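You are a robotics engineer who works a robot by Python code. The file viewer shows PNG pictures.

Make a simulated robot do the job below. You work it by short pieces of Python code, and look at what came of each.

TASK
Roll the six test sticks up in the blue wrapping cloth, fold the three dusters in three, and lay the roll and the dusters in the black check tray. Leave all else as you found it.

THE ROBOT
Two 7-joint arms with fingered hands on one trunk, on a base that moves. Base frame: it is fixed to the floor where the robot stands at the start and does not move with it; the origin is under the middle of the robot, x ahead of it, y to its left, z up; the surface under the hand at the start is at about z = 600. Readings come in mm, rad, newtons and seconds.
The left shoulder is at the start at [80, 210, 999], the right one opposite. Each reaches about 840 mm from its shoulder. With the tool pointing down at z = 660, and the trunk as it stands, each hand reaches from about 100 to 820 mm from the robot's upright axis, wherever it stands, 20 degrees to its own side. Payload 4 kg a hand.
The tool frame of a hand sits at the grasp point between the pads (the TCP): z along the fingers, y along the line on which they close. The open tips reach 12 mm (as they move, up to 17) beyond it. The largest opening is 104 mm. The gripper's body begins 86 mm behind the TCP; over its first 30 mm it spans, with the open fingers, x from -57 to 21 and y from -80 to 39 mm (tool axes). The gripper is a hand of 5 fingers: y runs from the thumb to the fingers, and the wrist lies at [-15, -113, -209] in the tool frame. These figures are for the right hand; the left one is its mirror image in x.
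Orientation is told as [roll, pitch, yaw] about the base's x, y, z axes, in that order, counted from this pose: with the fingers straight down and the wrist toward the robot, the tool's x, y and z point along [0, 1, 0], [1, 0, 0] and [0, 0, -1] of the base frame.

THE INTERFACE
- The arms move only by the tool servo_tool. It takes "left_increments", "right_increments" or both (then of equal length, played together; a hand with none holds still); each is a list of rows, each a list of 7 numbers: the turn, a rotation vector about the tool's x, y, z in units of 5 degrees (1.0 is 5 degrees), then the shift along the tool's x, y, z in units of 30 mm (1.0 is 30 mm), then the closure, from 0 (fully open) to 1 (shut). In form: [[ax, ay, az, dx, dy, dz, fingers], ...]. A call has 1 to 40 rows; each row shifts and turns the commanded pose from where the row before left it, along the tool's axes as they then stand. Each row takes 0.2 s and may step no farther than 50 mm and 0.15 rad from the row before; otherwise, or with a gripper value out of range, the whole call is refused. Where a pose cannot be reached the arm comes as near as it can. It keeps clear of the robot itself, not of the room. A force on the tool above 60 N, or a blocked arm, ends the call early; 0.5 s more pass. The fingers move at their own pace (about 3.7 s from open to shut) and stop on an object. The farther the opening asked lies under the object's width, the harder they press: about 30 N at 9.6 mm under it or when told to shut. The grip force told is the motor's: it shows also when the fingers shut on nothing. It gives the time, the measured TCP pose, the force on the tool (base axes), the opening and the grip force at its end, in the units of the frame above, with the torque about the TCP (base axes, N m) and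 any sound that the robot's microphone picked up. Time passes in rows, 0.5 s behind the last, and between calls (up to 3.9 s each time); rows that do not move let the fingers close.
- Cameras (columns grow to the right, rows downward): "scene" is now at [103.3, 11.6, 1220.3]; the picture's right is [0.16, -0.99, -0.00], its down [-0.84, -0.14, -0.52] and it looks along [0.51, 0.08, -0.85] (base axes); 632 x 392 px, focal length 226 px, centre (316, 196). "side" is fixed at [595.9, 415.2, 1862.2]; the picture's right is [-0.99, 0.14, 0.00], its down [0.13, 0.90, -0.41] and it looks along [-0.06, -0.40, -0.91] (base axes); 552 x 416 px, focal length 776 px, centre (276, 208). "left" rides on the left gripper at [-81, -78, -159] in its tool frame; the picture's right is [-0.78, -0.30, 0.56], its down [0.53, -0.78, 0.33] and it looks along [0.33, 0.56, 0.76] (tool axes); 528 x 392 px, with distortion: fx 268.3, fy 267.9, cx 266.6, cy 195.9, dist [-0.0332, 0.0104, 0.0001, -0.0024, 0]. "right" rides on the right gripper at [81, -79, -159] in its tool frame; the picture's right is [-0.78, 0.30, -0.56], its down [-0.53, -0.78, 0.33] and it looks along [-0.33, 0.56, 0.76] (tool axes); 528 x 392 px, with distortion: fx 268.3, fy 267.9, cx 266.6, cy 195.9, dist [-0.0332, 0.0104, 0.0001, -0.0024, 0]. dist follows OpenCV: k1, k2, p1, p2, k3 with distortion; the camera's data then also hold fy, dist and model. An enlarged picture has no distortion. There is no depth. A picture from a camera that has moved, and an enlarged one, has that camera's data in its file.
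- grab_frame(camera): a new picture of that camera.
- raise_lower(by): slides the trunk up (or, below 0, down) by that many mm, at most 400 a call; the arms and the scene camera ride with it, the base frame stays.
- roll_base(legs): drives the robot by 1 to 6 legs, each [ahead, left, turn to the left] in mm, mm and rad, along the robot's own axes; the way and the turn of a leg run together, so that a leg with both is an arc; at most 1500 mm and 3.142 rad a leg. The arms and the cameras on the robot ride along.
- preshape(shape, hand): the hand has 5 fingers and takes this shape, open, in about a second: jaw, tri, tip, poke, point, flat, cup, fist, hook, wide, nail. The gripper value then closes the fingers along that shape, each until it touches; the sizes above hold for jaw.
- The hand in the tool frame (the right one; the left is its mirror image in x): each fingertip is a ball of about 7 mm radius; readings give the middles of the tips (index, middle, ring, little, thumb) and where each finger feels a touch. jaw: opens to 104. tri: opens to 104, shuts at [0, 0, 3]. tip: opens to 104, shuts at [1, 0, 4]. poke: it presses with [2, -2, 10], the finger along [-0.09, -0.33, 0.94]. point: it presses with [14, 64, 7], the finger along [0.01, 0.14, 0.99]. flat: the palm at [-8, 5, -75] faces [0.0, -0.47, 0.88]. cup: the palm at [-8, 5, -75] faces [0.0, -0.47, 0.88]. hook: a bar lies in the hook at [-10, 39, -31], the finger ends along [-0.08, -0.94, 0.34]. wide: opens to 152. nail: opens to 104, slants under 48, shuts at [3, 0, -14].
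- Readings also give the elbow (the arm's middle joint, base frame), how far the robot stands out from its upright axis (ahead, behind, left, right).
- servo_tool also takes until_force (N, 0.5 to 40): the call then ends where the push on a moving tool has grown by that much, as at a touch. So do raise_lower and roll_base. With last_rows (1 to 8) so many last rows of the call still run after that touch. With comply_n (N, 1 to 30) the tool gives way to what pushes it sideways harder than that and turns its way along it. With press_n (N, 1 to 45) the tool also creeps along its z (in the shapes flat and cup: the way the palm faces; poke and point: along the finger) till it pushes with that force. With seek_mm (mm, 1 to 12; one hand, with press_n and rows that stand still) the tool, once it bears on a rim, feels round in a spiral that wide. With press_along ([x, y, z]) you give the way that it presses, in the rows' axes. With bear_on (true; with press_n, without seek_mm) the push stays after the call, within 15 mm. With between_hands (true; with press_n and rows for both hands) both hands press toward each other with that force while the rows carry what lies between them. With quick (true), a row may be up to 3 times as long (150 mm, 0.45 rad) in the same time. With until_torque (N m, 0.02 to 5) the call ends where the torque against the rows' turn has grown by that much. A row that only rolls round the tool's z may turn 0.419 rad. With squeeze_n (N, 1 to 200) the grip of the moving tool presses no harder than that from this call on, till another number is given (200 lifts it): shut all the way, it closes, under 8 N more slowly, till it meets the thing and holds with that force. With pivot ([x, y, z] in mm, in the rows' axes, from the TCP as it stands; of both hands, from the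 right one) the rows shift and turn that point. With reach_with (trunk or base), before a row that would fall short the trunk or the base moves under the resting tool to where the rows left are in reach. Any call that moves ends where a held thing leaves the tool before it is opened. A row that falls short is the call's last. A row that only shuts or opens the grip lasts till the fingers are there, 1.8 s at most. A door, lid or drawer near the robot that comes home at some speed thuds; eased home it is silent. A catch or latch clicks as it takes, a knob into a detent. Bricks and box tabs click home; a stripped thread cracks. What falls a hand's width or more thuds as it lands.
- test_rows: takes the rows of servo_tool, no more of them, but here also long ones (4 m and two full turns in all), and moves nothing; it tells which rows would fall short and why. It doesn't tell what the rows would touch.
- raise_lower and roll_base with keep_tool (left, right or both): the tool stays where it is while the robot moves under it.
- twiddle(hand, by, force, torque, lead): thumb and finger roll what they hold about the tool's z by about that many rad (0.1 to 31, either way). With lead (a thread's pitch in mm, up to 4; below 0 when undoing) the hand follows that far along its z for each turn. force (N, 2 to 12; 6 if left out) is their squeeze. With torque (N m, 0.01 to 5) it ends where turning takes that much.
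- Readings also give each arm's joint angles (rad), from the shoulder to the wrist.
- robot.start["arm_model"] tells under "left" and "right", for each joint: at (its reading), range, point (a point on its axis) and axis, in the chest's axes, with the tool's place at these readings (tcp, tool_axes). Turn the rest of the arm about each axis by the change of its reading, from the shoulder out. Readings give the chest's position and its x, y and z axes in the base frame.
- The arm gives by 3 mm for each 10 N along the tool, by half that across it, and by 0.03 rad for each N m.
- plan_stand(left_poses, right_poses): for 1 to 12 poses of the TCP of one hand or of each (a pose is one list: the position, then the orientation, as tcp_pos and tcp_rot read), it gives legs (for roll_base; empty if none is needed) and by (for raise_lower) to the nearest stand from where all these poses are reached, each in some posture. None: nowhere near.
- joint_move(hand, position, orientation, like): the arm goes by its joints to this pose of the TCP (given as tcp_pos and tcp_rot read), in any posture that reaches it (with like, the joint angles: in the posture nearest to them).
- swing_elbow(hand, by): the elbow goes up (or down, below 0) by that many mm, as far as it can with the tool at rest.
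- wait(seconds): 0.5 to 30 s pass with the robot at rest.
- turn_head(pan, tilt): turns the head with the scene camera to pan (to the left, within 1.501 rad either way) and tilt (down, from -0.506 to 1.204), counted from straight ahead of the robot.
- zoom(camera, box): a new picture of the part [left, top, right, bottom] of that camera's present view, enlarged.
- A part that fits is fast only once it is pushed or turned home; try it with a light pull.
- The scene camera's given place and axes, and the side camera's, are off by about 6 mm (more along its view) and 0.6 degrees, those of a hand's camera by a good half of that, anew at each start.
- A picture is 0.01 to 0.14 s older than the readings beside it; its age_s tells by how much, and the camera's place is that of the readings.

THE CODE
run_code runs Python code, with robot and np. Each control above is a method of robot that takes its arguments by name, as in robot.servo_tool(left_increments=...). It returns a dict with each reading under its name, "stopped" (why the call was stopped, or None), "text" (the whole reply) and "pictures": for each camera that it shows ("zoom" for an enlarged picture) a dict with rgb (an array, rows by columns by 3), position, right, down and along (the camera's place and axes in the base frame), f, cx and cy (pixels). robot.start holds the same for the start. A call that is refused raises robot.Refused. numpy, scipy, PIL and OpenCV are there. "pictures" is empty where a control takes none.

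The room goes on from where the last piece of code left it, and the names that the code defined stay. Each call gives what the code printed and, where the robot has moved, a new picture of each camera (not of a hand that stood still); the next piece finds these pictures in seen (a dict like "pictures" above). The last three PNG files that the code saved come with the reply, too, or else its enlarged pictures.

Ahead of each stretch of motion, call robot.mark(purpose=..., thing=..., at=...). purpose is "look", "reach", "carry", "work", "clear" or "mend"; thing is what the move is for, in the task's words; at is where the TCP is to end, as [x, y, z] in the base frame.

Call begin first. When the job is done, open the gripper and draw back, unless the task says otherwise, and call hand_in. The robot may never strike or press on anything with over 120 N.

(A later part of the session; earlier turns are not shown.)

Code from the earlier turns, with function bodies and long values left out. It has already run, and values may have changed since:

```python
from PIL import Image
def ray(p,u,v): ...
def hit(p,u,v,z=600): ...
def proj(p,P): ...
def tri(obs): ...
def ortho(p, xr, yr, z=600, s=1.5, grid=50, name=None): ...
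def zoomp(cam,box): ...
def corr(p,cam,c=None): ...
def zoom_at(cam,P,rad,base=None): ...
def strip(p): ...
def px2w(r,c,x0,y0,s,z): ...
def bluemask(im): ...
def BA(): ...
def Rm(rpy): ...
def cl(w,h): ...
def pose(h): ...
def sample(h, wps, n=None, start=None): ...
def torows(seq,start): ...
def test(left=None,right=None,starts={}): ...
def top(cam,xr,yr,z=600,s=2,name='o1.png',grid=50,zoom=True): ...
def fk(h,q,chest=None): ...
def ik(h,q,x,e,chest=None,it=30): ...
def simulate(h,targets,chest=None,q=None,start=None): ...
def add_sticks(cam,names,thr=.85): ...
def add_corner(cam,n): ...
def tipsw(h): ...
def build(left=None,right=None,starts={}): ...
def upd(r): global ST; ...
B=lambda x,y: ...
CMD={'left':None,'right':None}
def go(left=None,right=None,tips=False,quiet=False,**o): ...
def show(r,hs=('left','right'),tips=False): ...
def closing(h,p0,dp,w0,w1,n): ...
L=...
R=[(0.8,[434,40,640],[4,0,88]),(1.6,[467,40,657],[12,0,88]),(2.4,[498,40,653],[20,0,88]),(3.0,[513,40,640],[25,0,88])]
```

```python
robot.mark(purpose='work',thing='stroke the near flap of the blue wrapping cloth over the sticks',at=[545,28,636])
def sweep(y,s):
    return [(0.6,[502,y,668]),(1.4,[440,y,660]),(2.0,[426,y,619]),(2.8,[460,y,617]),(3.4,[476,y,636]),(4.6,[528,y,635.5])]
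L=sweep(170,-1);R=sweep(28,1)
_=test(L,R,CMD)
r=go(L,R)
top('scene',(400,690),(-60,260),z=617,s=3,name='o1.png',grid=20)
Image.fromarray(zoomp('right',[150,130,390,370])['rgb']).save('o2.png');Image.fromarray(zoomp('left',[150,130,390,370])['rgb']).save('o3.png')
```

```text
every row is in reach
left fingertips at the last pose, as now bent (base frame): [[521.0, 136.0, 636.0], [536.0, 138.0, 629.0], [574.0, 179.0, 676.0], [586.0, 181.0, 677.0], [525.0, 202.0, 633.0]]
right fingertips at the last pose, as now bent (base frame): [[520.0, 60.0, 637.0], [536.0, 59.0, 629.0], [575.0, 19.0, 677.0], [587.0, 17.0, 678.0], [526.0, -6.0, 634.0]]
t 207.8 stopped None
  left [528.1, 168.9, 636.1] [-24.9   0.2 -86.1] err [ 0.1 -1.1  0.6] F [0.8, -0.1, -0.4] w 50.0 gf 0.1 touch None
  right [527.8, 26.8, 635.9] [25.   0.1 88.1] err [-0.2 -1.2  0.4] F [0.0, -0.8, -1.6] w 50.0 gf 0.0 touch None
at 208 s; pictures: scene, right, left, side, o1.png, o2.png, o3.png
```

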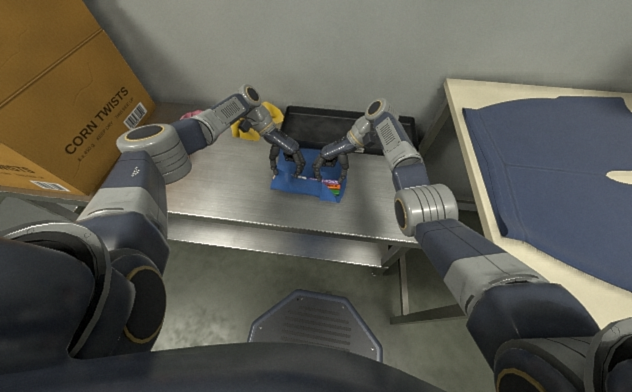

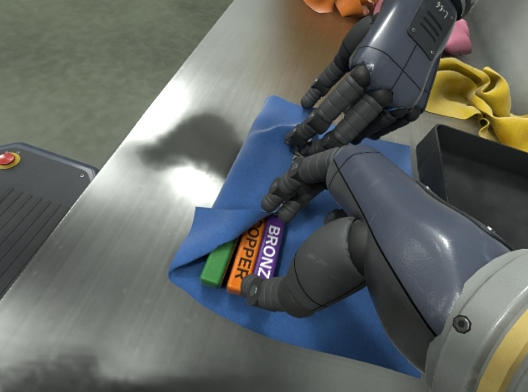

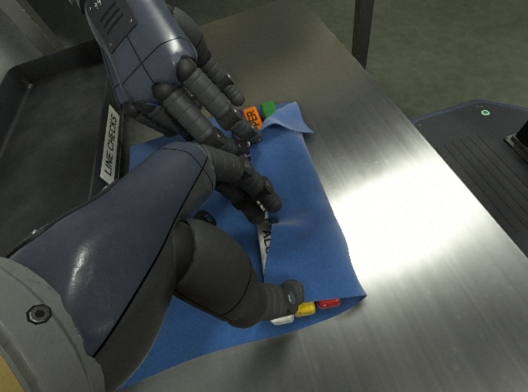

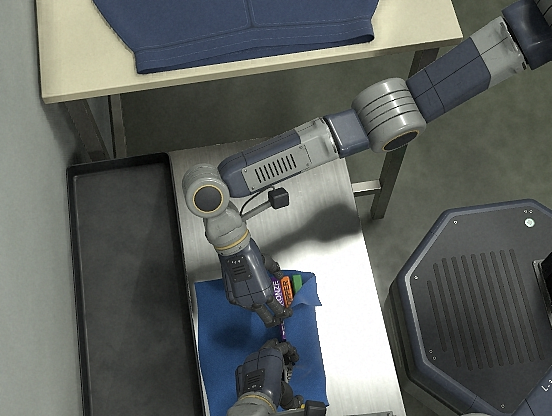

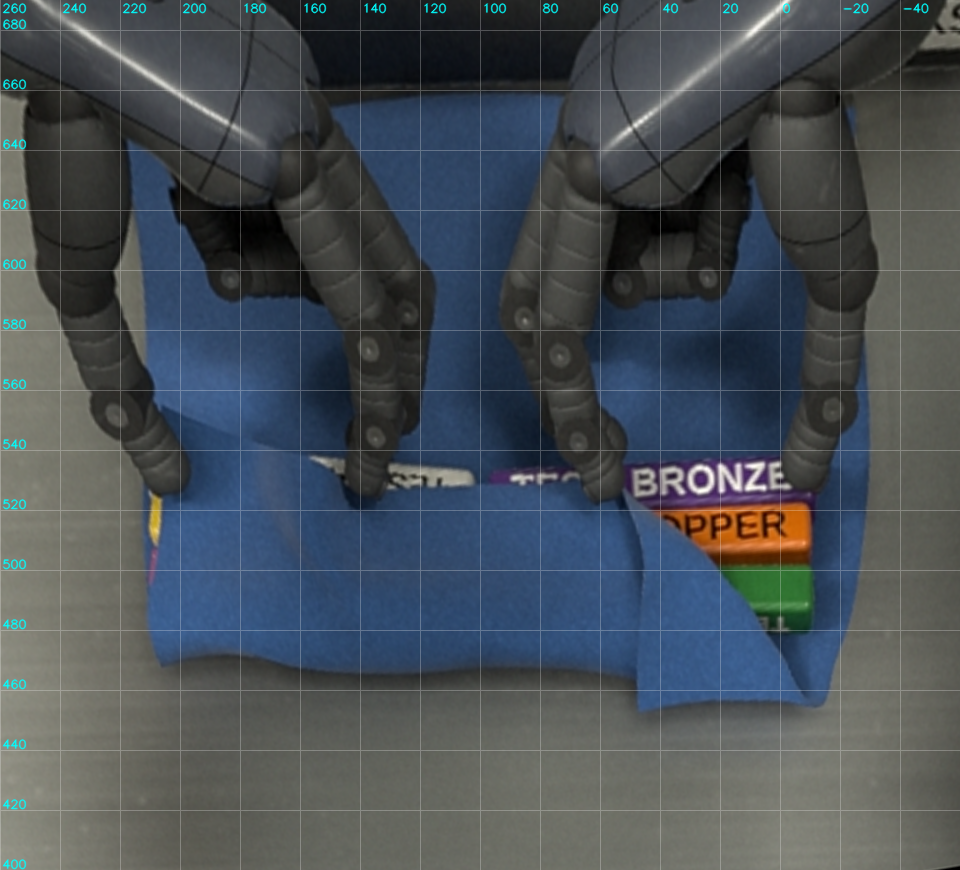

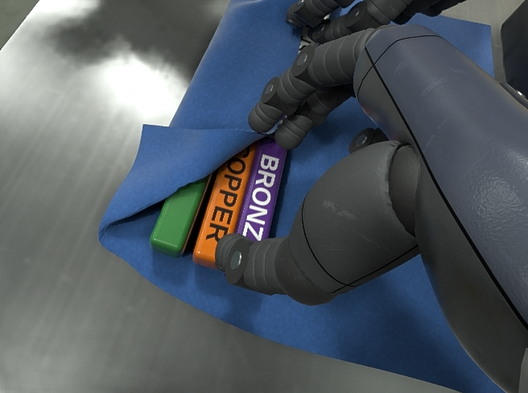

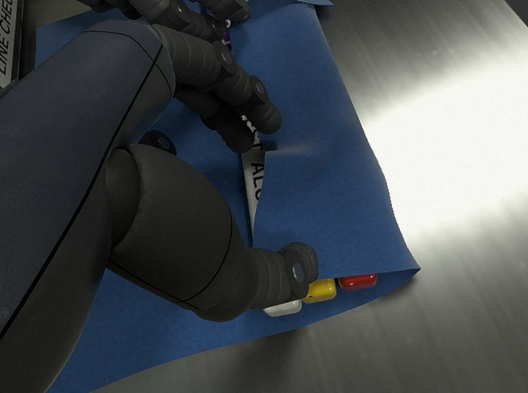

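```python
robot.mark(purpose='work',thing='stroke the folded corner of the blue wrapping cloth flat',at=[528,-30,636])
R=[(0.6,[520,32,664],[25,0,82],12),(1.8,[440,68,655],[25,0,45]),(2.4,[432,70,618],[25,0,43]),(3.2,[458,42,619]),(3.8,[472,28,635.5]),(5.2,[528,-30,635.5])]
L=[(0.6,[530,176,660]),(1.8,[545,215,670],[-10,0,-86])]
r=go(L,R)
top('scene',(400,690),(-60,260),z=617,s=3,name='o1.png',grid=20)
top('side',(400,690),(-60,260),z=617,s=3,name='o2.png',grid=20)
```

```text
t 214.2 stopped None
  left [544.6, 214.2, 670.8] [-10.1   0.1 -86.1] err [-0.4 -0.8  0.8] F [0.5, -2.9, 0.4] w 50.0 gf 0.0 touch None
  right [528.5, -30.3, 636.6] [25.   0.  42.9] err [ 0.5 -0.3  1.1] F [-3.8, -0.7, 0.0] w 11.9 gf 0.0 touch None
at 214 s; pictures: scene, right, left, side, o1.png, o2.png
```

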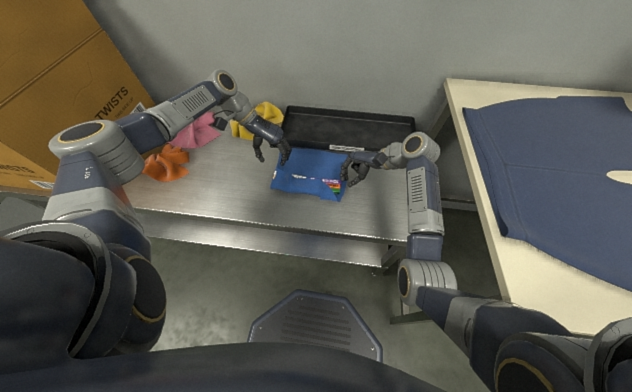

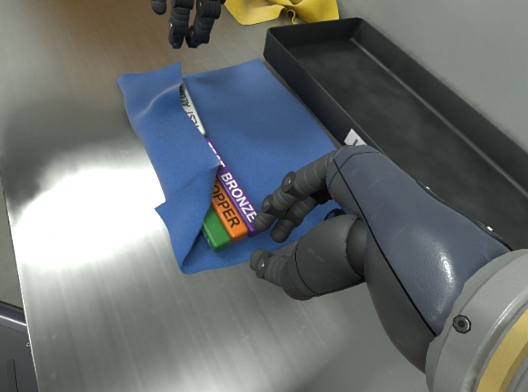

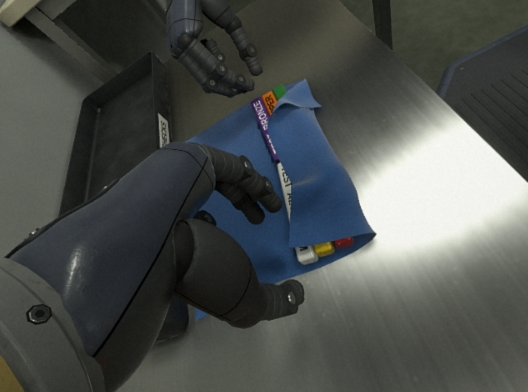

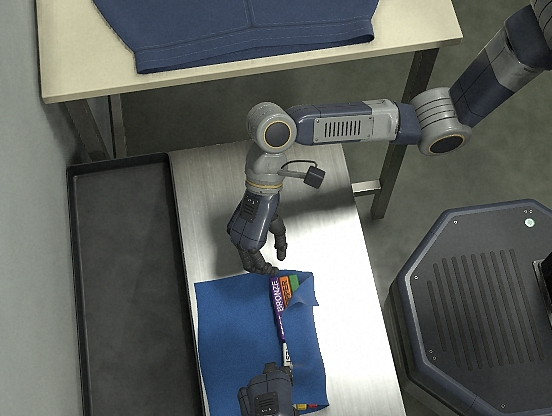

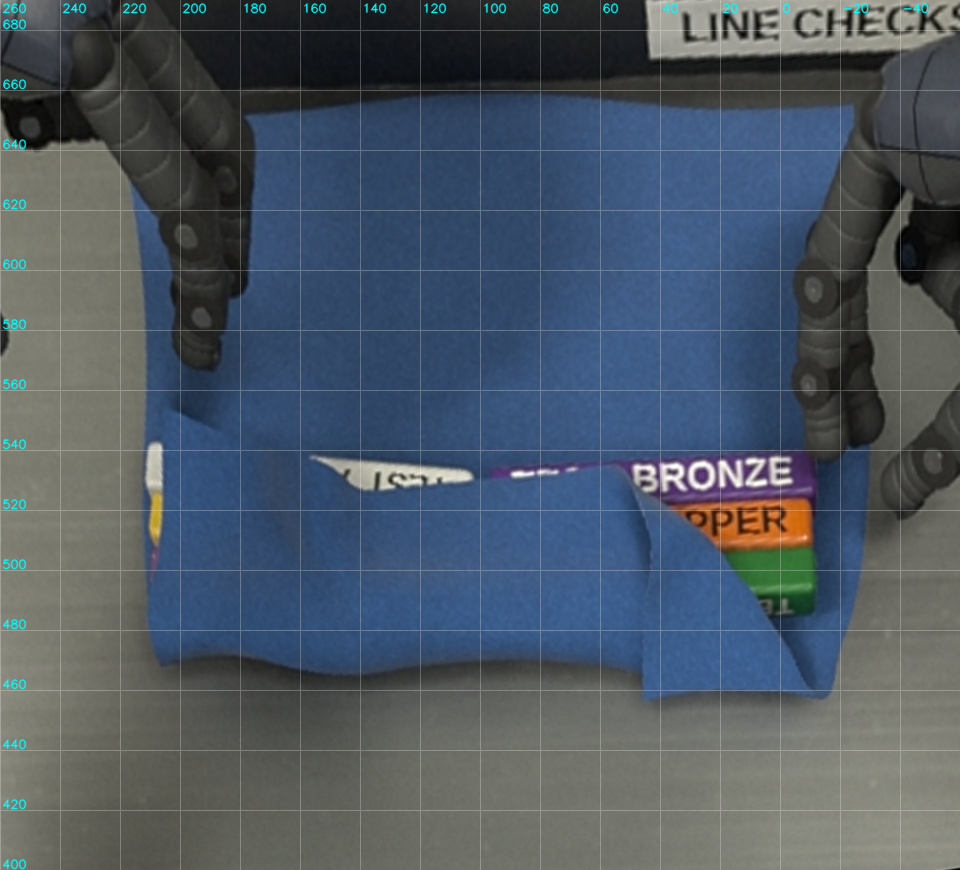

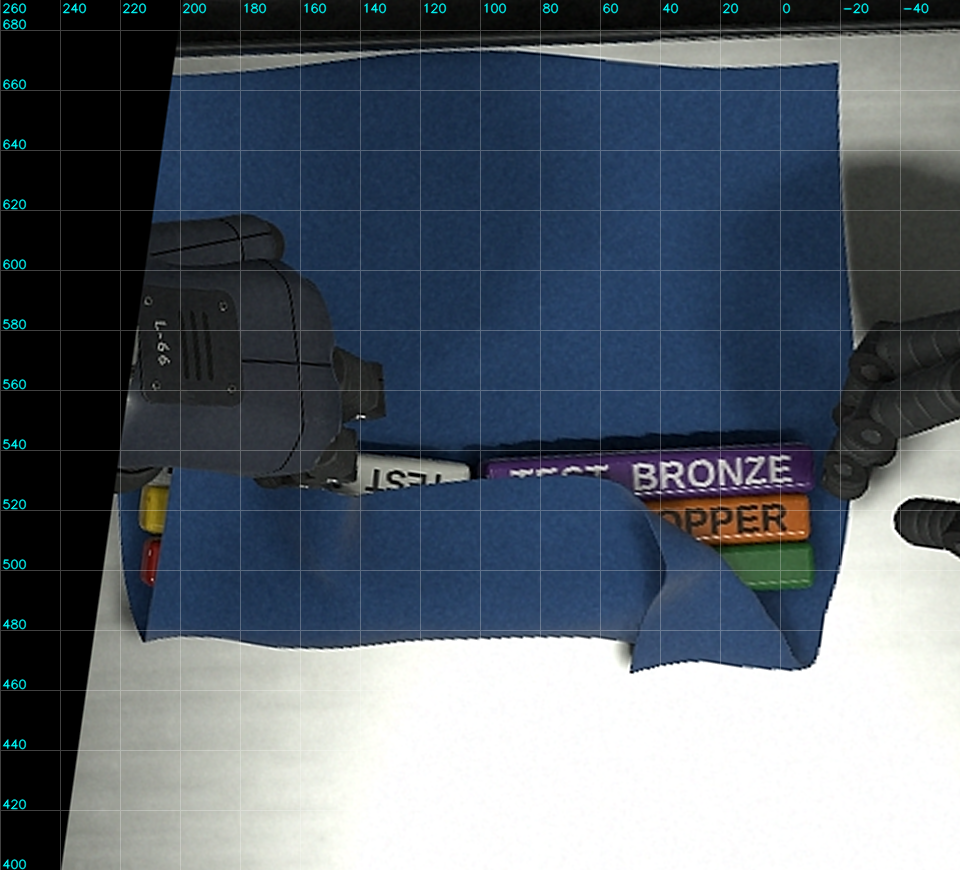

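```python
robot.mark(purpose='mend',thing='folded corner of the blue wrapping cloth',at=[522,-24,631])
R=[(0.5,[520,-25,660],[20,0,38]),(1.7,[445,72,650],[0,0,5]),(2.3,[440,76,616],[-6,0,3]),(3.0,[465,74,615]),(4.2,[466,34,615]),(4.9,[480,18,631.5],[-6,0,-5]),(6.2,[522,-24,631.5],[-6,0,-15])]
L=[(1.2,[545,300,690],[0,0,-50]),(2.4,[550,310,690],[0,0,-20])]
r=go(L,R)
top('scene',(400,690),(-60,260),z=617,s=3,name='o1.png',grid=20)
top('right',(400,690),(-60,260),z=617,s=3,name='o2.png',grid=20)
```

```text
t 220.6 stopped None
  left [549.7, 309.3, 690.6] [  0.   -0.1 -20. ] err [-0.3 -0.7  0.6] F [1.0, 0.1, 0.6] w 50.0 gf 0.1 touch None
  right [522.3, -24.1, 632.5] [ -6.1   0.1 -15.1] err [ 0.3 -0.1  1. ] F [-1.1, 0.2, 0.0] w 12.2 gf 0.1 touch None
at 221 s; pictures: scene, right, left, side, o1.png, o2.png
```

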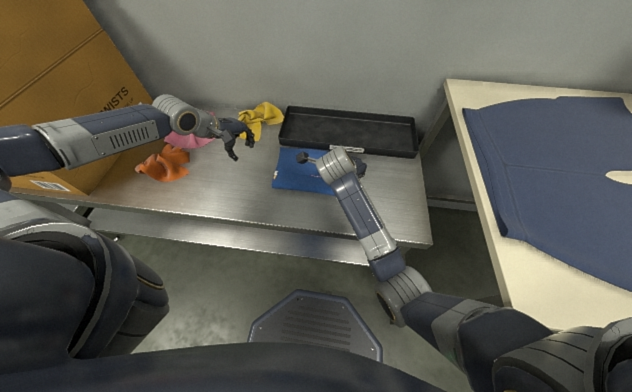

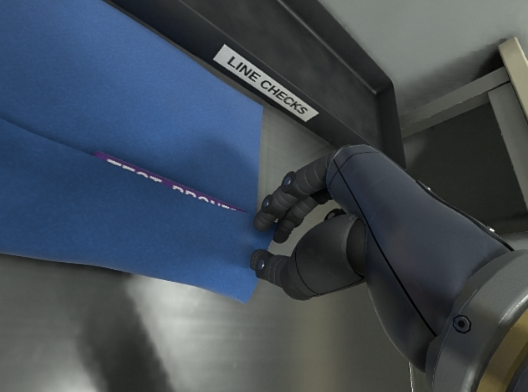

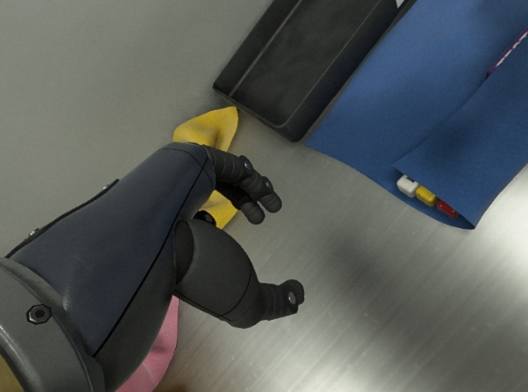

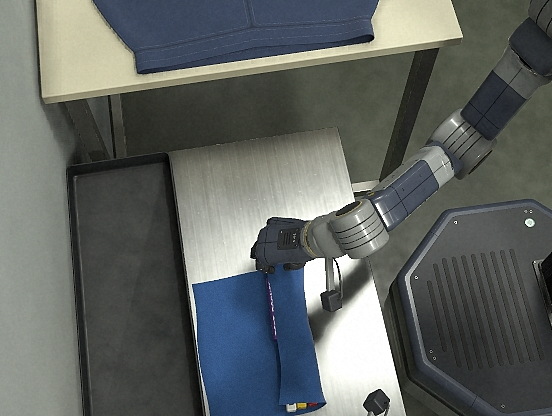

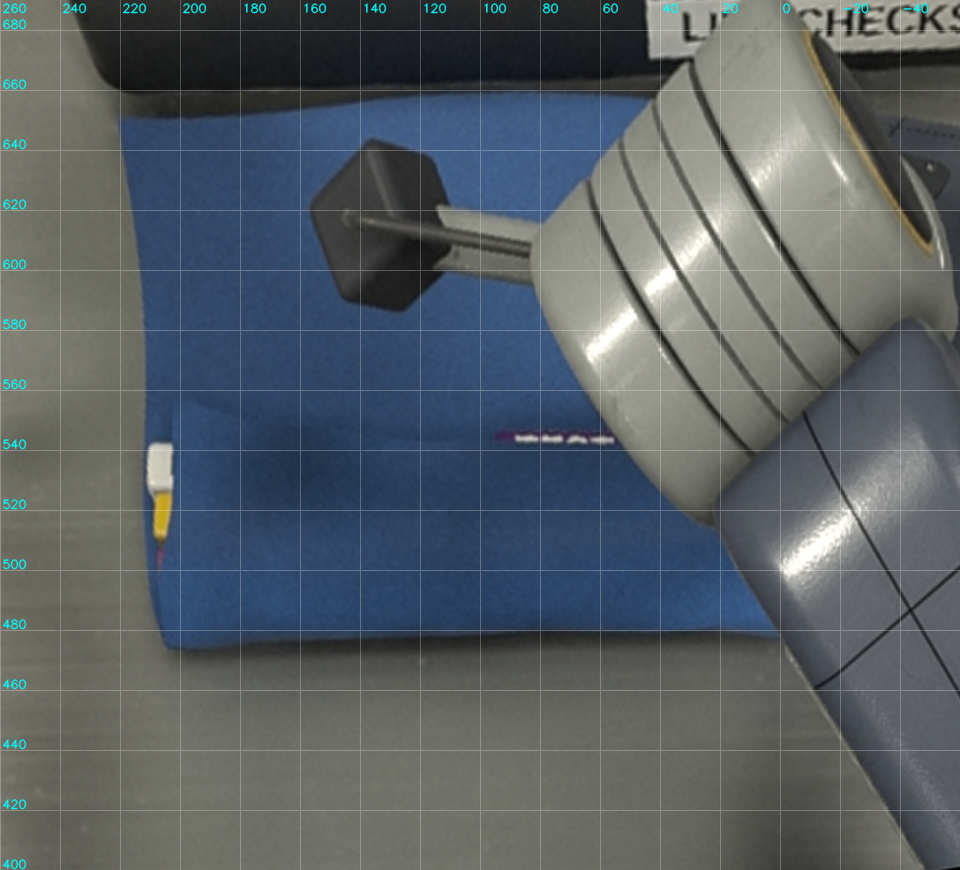

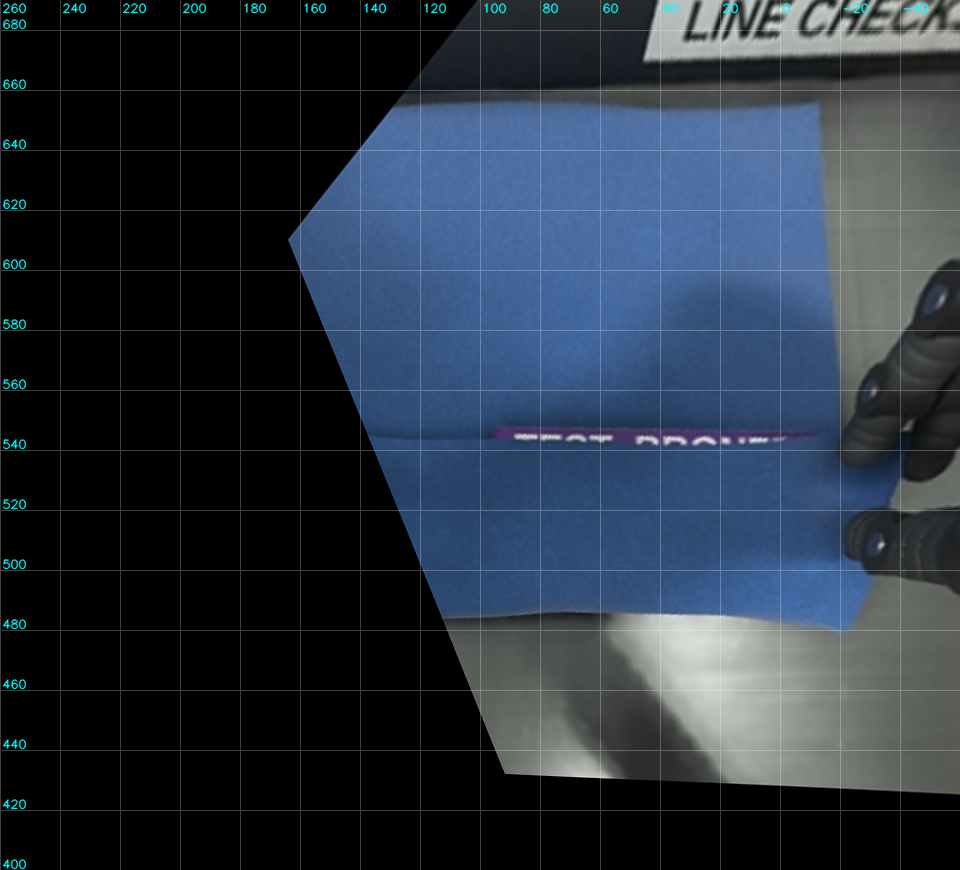

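```python
robot.mark(purpose='work',thing='draw the wrapped sticks and cloth clear of the tray',at=[481,20,615])
R=[(0.6,[524,-18,655],[-4,0,-8],80),(2.0,[526,18,655],[0,0,24]),(2.8,[526,20,615.5],[0,0,25]),(4.2,[481,20,615.5])]
L=[(0.6,[545,290,685],[0,0,-21],80),(2.0,[526,178,655],[0,0,-25]),(2.8,[526,175,615.5]),(4.2,[479,175,615.5])]
_=test(L,R,CMD)
r=go(L,R)
top('side',(400,690),(-60,260),z=602,s=3,name='o1.png',grid=20)
top('left',(400,690),(-60,260),z=602,s=3,name='o2.png',grid=20)
top('right',(400,690),(-60,260),z=602,s=3,name='o3.png',grid=20)
```

```text
every row is in reach
left fingertips at the last pose, as now bent (base frame): [[504.0, 153.0, 612.0], [511.0, 168.0, 612.0], [483.0, 200.0, 672.0], [487.0, 210.0, 678.0], [449.0, 188.0, 613.0]]
right fingertips at the last pose, as now bent (base frame): [[489.0, 33.0, 612.0], [497.0, 17.0, 612.0], [486.0, -6.0, 671.0], [490.0, -17.0, 677.0], [469.0, 14.0, 613.0]]
t 225.3 stopped None
  left [478.8, 174.4, 615.7] [  0.    0.2 -24.8] err [-0.2 -0.6  0.2] F [0.4, -2.5, 0.7] w 79.9 gf 0.0 touch [[-12.0, 40.9, 4.4], None, None, None, None]
  right [481.3, 19.9, 616.1] [ 0.2 -0.1 24.8] err [ 0.3 -0.1  0.6] F [0.4, -1.3, -1.5] w 79.1 gf 0.1 touch None
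at 225 s; pictures: scene, right, left, side, o1.png, o2.png, o3.png
```

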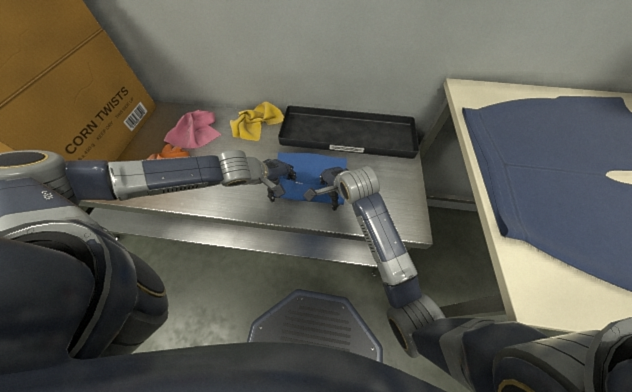

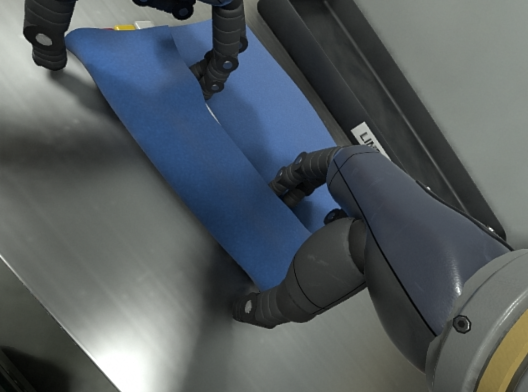

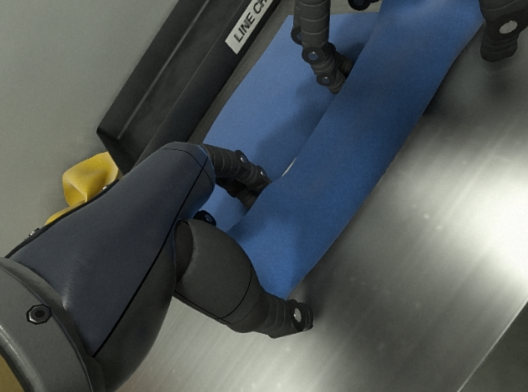

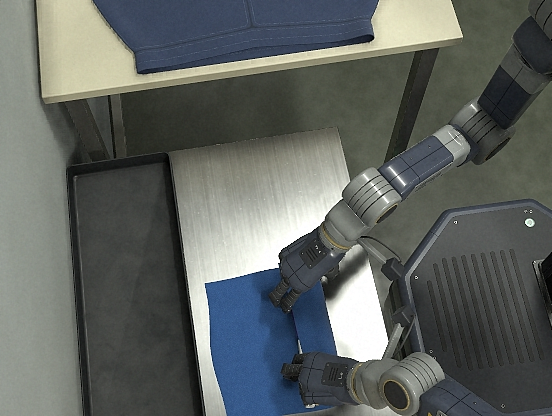

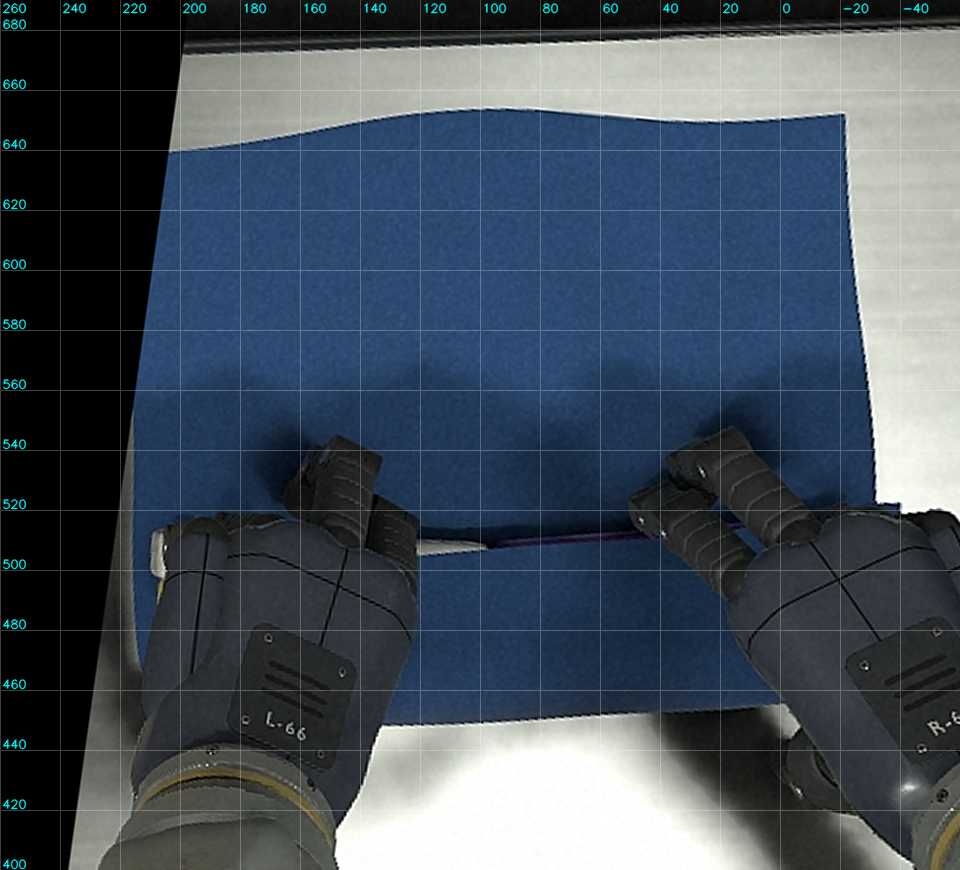

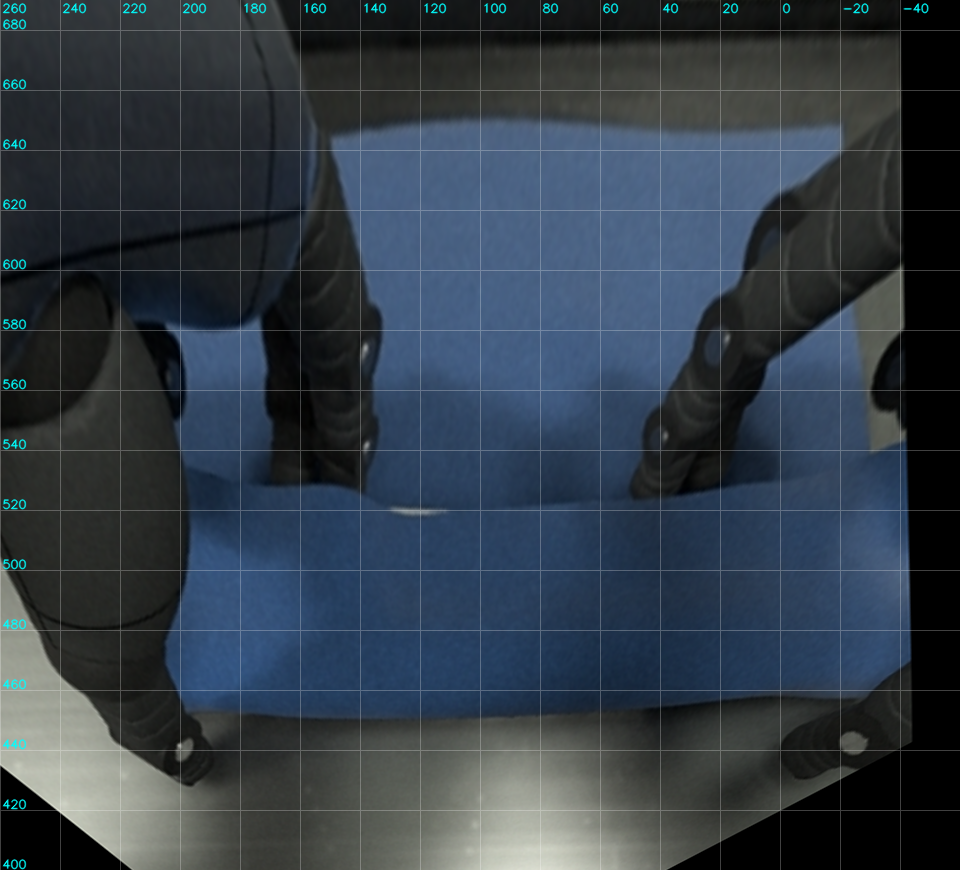

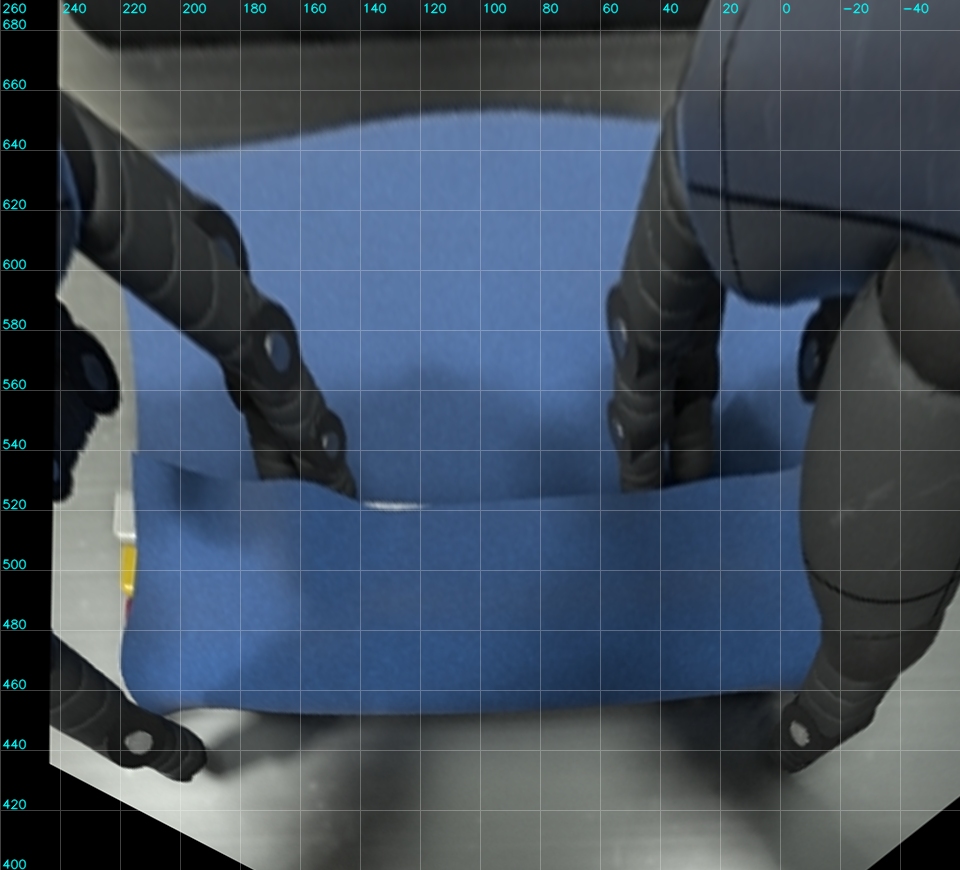

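```python
robot.mark(purpose='reach',thing='far edge of the blue wrapping cloth',at=[618,4,611])
R=[(0.3,[485,20,622]),(0.9,[500,18,660],[0,0,22],36),(2.2,[612,5,640],[0,0,12]),(3.2,[617.5,3,609])]
L=[(0.3,[483,175,622]),(0.9,[498,178,660],[0,0,-22],36),(2.2,[603,195,640],[0,0,-10]),(3.2,[608,197,609])]
r=go(L,R,tips=True)
robot.mark(purpose='work',thing='pinch the far edge of the blue wrapping cloth',at=[606,1,611])
r=go(left=closing('left',[608,197,609],[-11.5,2,0],36,14,8)+[(1.8,None,None,0)],right=closing('right',[617.5,3,609],[-11.5,-2.4,0],36,14,8)+[(1.8,None,None,0)],squeeze_n=14,tips=True)
Image.fromarray(zoomp('right',[190,170,350,330])['rgb']).save('o1.png');Image.fromarray(zoomp('left',[200,170,360,330])['rgb']).save('o2.png')
top('side',(400,690),(-60,260),z=602,s=3,name='o3.png',grid=20)
```

```text
t 228.9 stopped None
  left [608.1, 195.8, 612.6] [  0.2  -0.2 -10.1] err [ 0.1 -1.2  3.6] F [-0.7, -1.5, 6.1] w 36.2 gf 0.0 touch [None, None, None, None, [-4.3, -30.9, 12.1]]
   tips [[-8.5, 25.7, 3.4], [0.2, -26.8, 3.0]] j [0.716, 1.325, -1.911, 1.302, 0.918, -0.651, 0.794] elb [288.0, 416.0, 933.0]
  right [617.6, 2.7, 612.6] [-0.1 -0.3 11.9] err [ 0.1 -0.3  3.6] F [0.0, -1.4, 5.5] w 36.7 gf 0.1 touch None
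   tips [[8.6, 25.2, 3.2], [-0.5, -26.0, 2.7]] j [-0.295, 0.668, -0.169, 1.08, -0.056, -1.107, 0.262] elb [244.0, -164.0, 752.0]
t 230.5 stopped stopped in row 4 (left hand): the held thing left the tool; the commanded pose is now the measured one stopped in row 4 (left hand): the held thing left the tool; the commanded pose is now the measured one
  left [602.1, 197.6, 613.0] [  0.3  -0.2 -10.1]  F [0.5, -1.1, 4.5] w 23.8 gf 0.1 touch None
   tips [[-9.3, 20.2, 4.4], [0.0, -19.5, 3.0]] j [0.737, 1.321, -1.913, 1.332, 0.895, -0.661, 0.812] elb [284.0, 420.0, 932.0]
  right [612.2, 1.0, 611.1] [-0.1 -0.4 11.9]  F [0.5, -1.4, 3.6] w 17.8 gf 5.2 touch None
   tips [[7.5, 13.4, 1.5], [0.9, -9.2, 0.9]] j [-0.291, 0.646, -0.169, 1.112, -0.059, -1.114, 0.262] elb [239.0, -166.0, 748.0]
at 230 s; pictures: scene, right, left, side, o1.png, o2.png, o3.png
```

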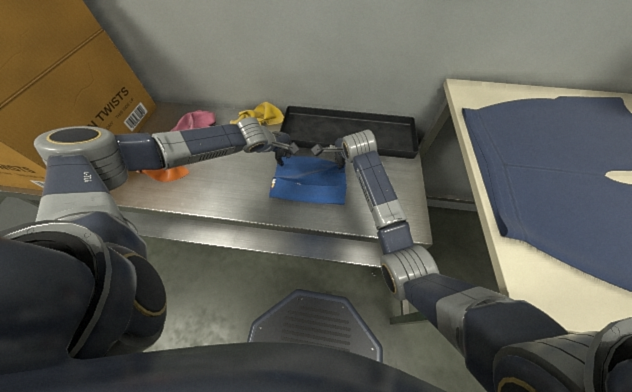

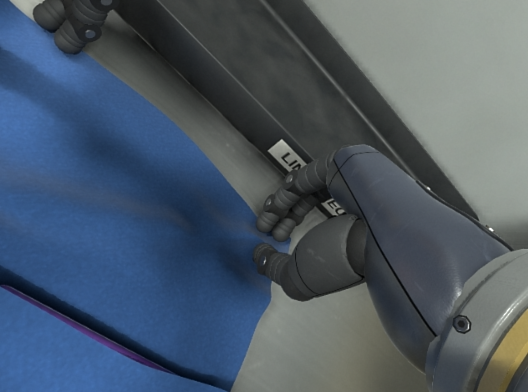

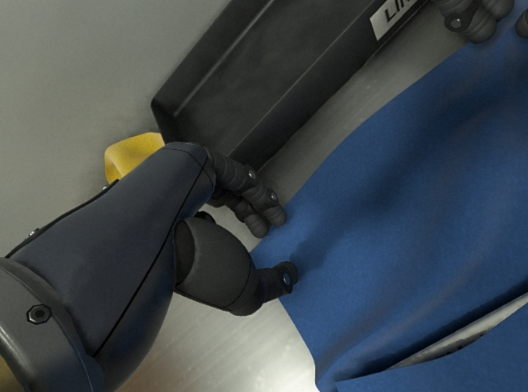

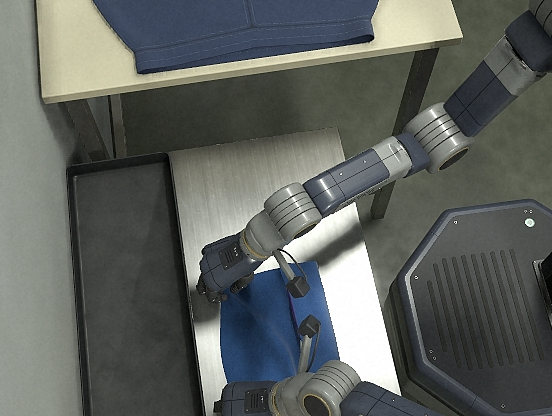

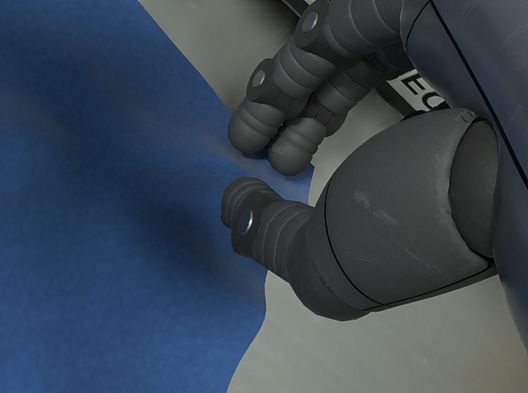

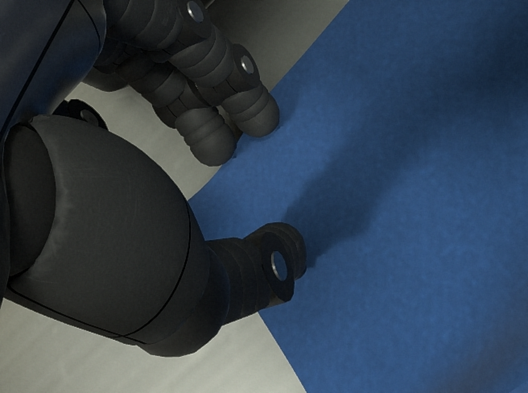

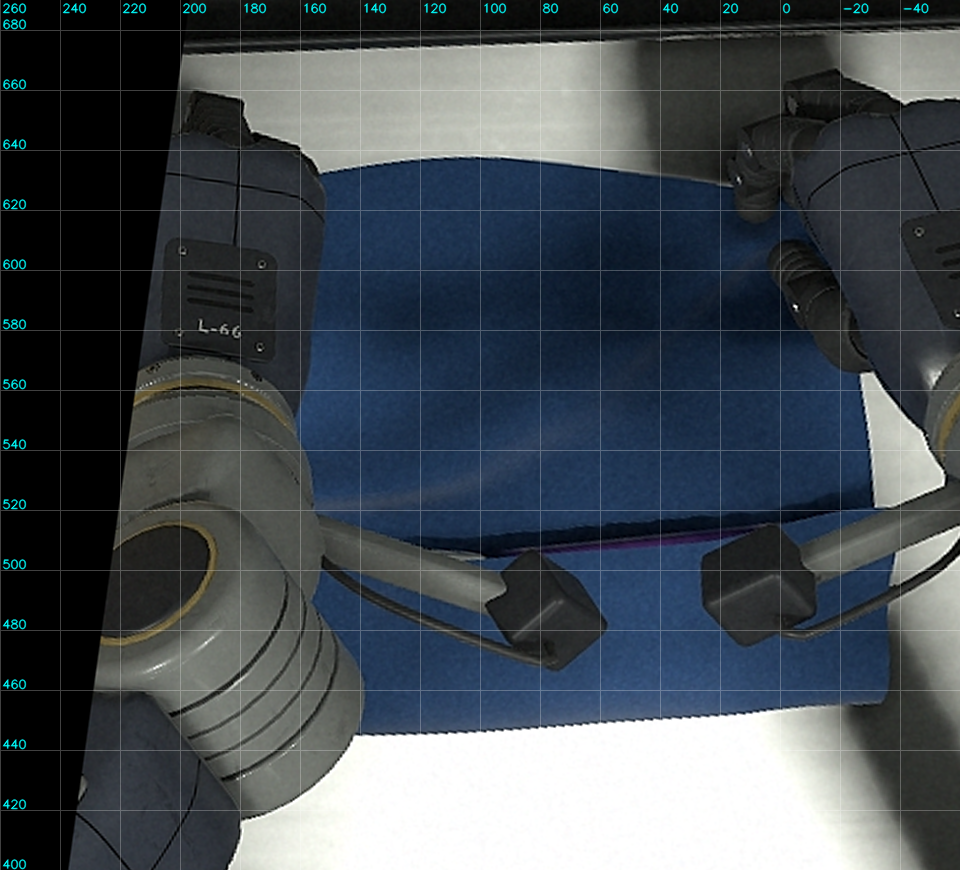

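```python
r=go(right=[(0.4,[611,1,609.5],[0,0,12],14),(0.6,None,None,0)],squeeze_n=14,tips=True)
r=go(right=[(1.0,[603,3,632])],left=[(0.4,[602,197,628],None,60),(1.4,[596,195,640],[0,0,-10])],tips=True)
Image.fromarray(zoomp('right',[190,170,350,330])['rgb']).save('o1.png')
top('side',(400,690),(-60,260),z=602,s=3,name='o3.png',grid=20)
```

```text
t 231.6 stopped None
  right [611.3, 1.1, 611.5] [-0.1 -0.1 11.9] err [0.3 0.1 2. ] F [0.0, -1.3, 5.1] w 10.8 gf 14.0 touch None
   tips [[7.5, 9.6, 2.6], [1.5, -3.9, 0.4]] j [-0.293, 0.648, -0.169, 1.112, -0.059, -1.121, 0.264] elb [239.0, -165.0, 748.0]
t 233.5 stopped None
  left [596.4, 194.9, 638.6] [  0.3  -0.1 -10.1] err [ 0.4 -0.1 -1.4] F [-0.6, -0.8, -1.0] w 59.7 gf 0.1 touch None
   tips [[-8.1, 37.3, 3.9], [-0.2, -38.3, 2.5]] j [0.761, 1.368, -1.881, 1.408, 0.922, -0.721, 0.815] elb [281.0, 427.0, 945.0]
  right [602.7, 3.3, 631.5] [-0.1  0.1 11.9] err [-0.3  0.3 -0.5] F [-2.4, -1.0, 0.4] w 7.8 gf 14.4 touch None
   tips [[7.6, 9.1, 2.8], [1.5, -3.9, 0.4]] j [-0.3, 0.646, -0.171, 1.187, -0.059, -1.199, 0.265] elb [238.0, -165.0, 748.0]
at 234 s; pictures: scene, right, left, side, o1.png, o3.png
```

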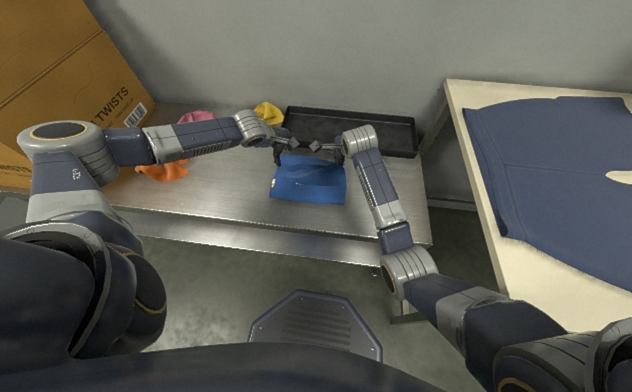

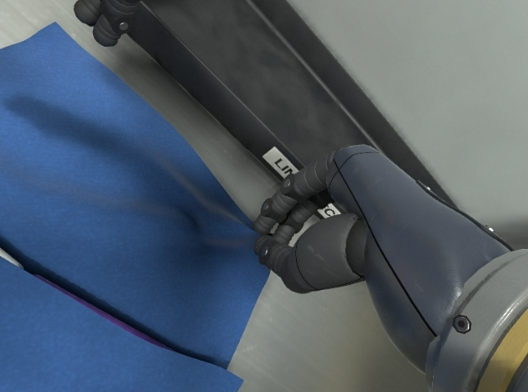

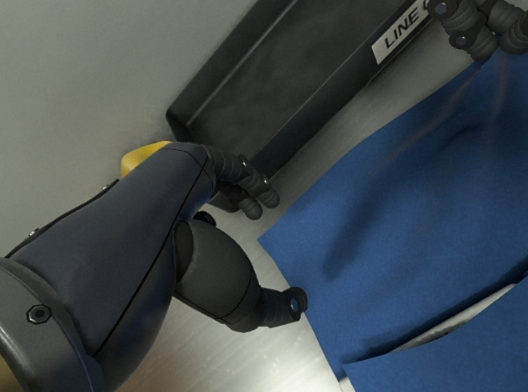

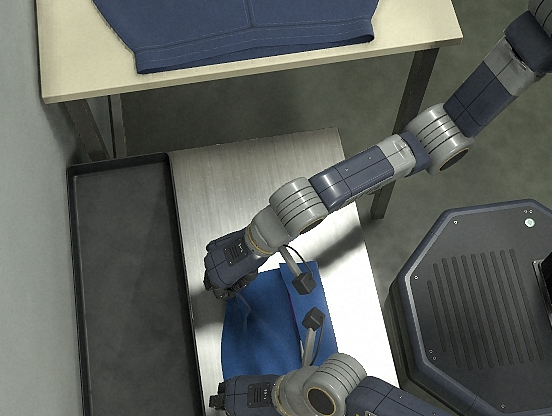

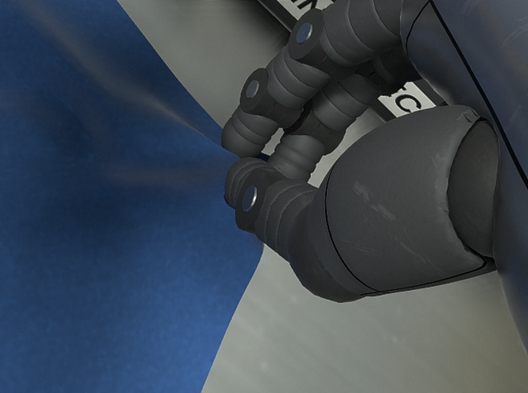

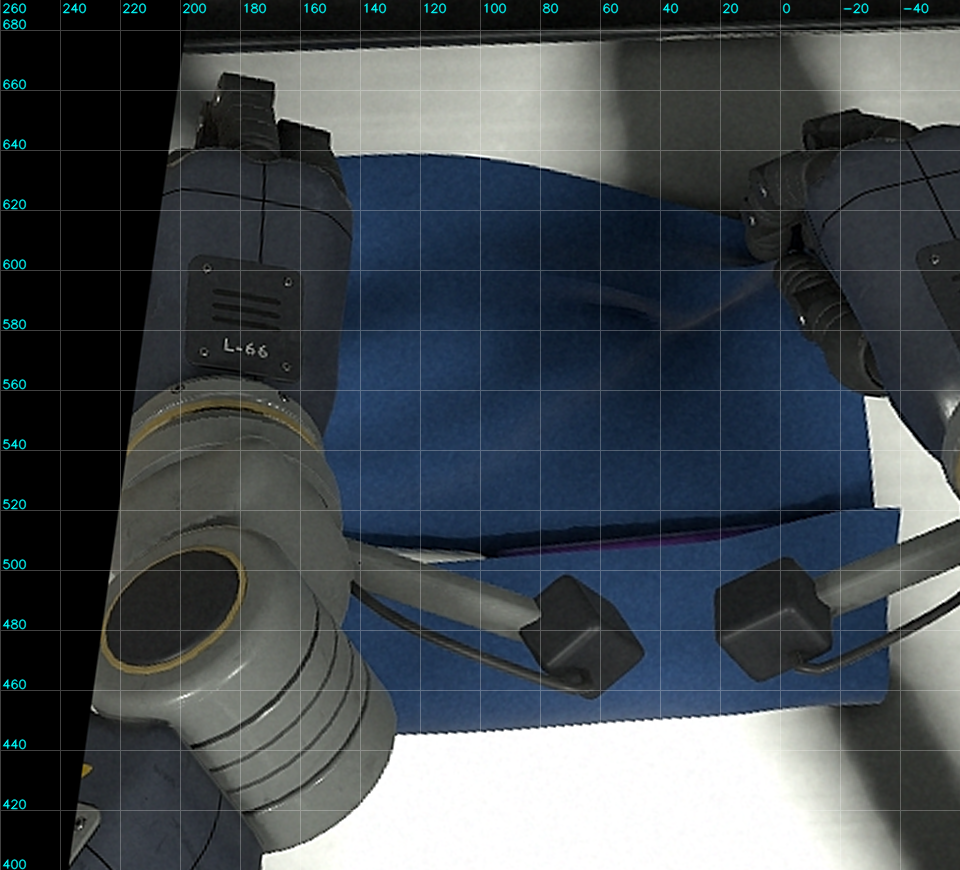

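```python
q=top('left',(500,690),(100,260),z=601,s=4,name='o1.png',grid=20)
```

```text
at 234 s; pictures: o1.png
```

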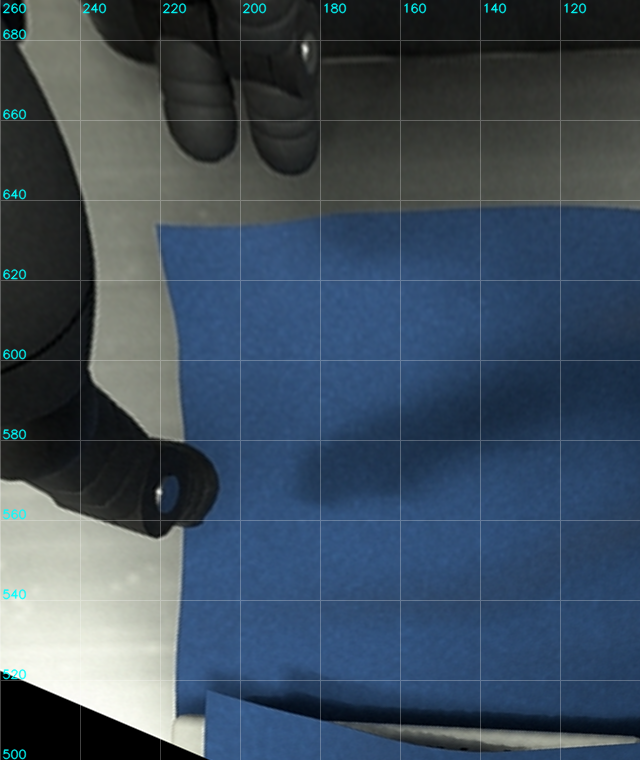

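```python
robot.mark(purpose='mend',thing='far left corner of the blue wrapping cloth',at=[594,197,611])
r=go(left=[(0.6,[595,197,624],[0,0,-8],48),(1.3,[595,197,610])],tips=True)
r=go(left=closing('left',[595,197,610],[-9,1,0],48,22,8),squeeze_n=14,tips=True)
Image.fromarray(zoomp('left',[200,170,360,330])['rgb']).save('o2.png')
```

```text
t 235.0 stopped None
  left [595.3, 196.6, 612.4] [ 0.  -0.2 -8.1] err [ 0.3 -0.4  1.9] F [-0.1, -0.9, 8.9] w 47.8 gf 0.1 touch None
   tips [[-9.6, 29.9, 3.8], [-0.2, -31.8, 3.5]] j [0.75, 1.309, -1.908, 1.365, 0.843, -0.693, 0.876] elb [280.0, 423.0, 928.0]
t 237.0 stopped None
  left [588.4, 197.2, 611.5] [ 0.  -0.3 -8.1] err [ 2.4 -0.8  1.5] F [0.7, -2.1, 7.1] w 20.0 gf 3.1 touch None
   tips [[-7.9, 14.7, 3.7], [-1.2, -9.2, 1.1]] j [0.773, 1.302, -1.909, 1.396, 0.813, -0.702, 0.895] elb [275.0, 427.0, 926.0]
at 237 s; pictures: scene, left, side, o2.png
```

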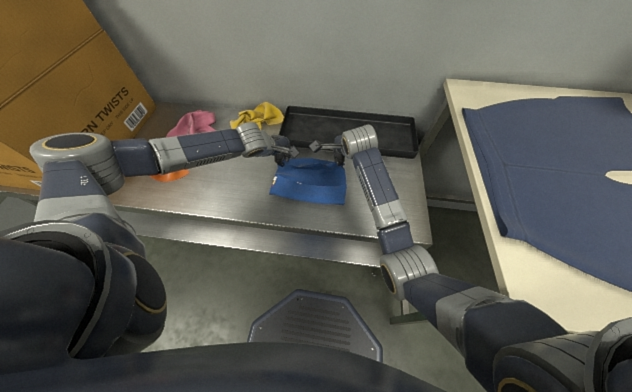

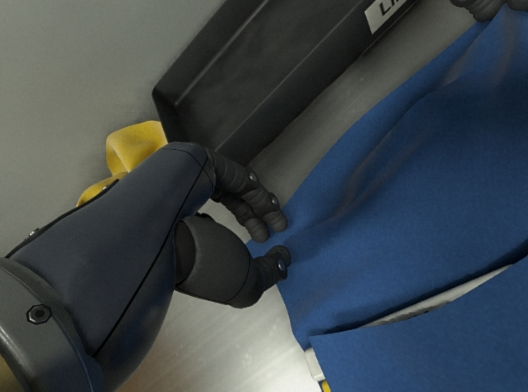

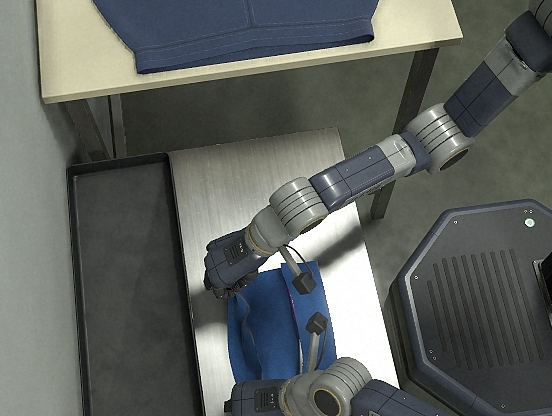

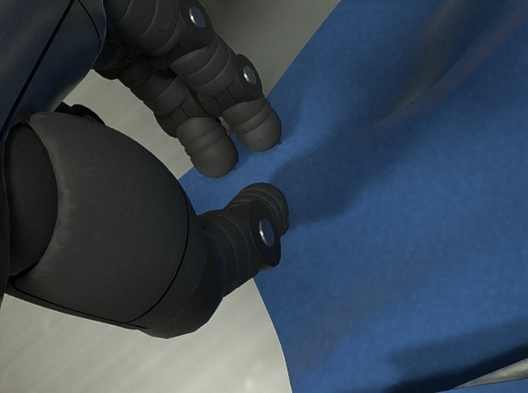

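```python
Image.fromarray(zoomp('right',[0,0,140,130])['rgb']).save('o1.png')
Image.fromarray(zoomp('scene',[255,135,325,195])['rgb']).save('o2.png')
```

```text
at 237 s; pictures: o1.png, o2.png
```

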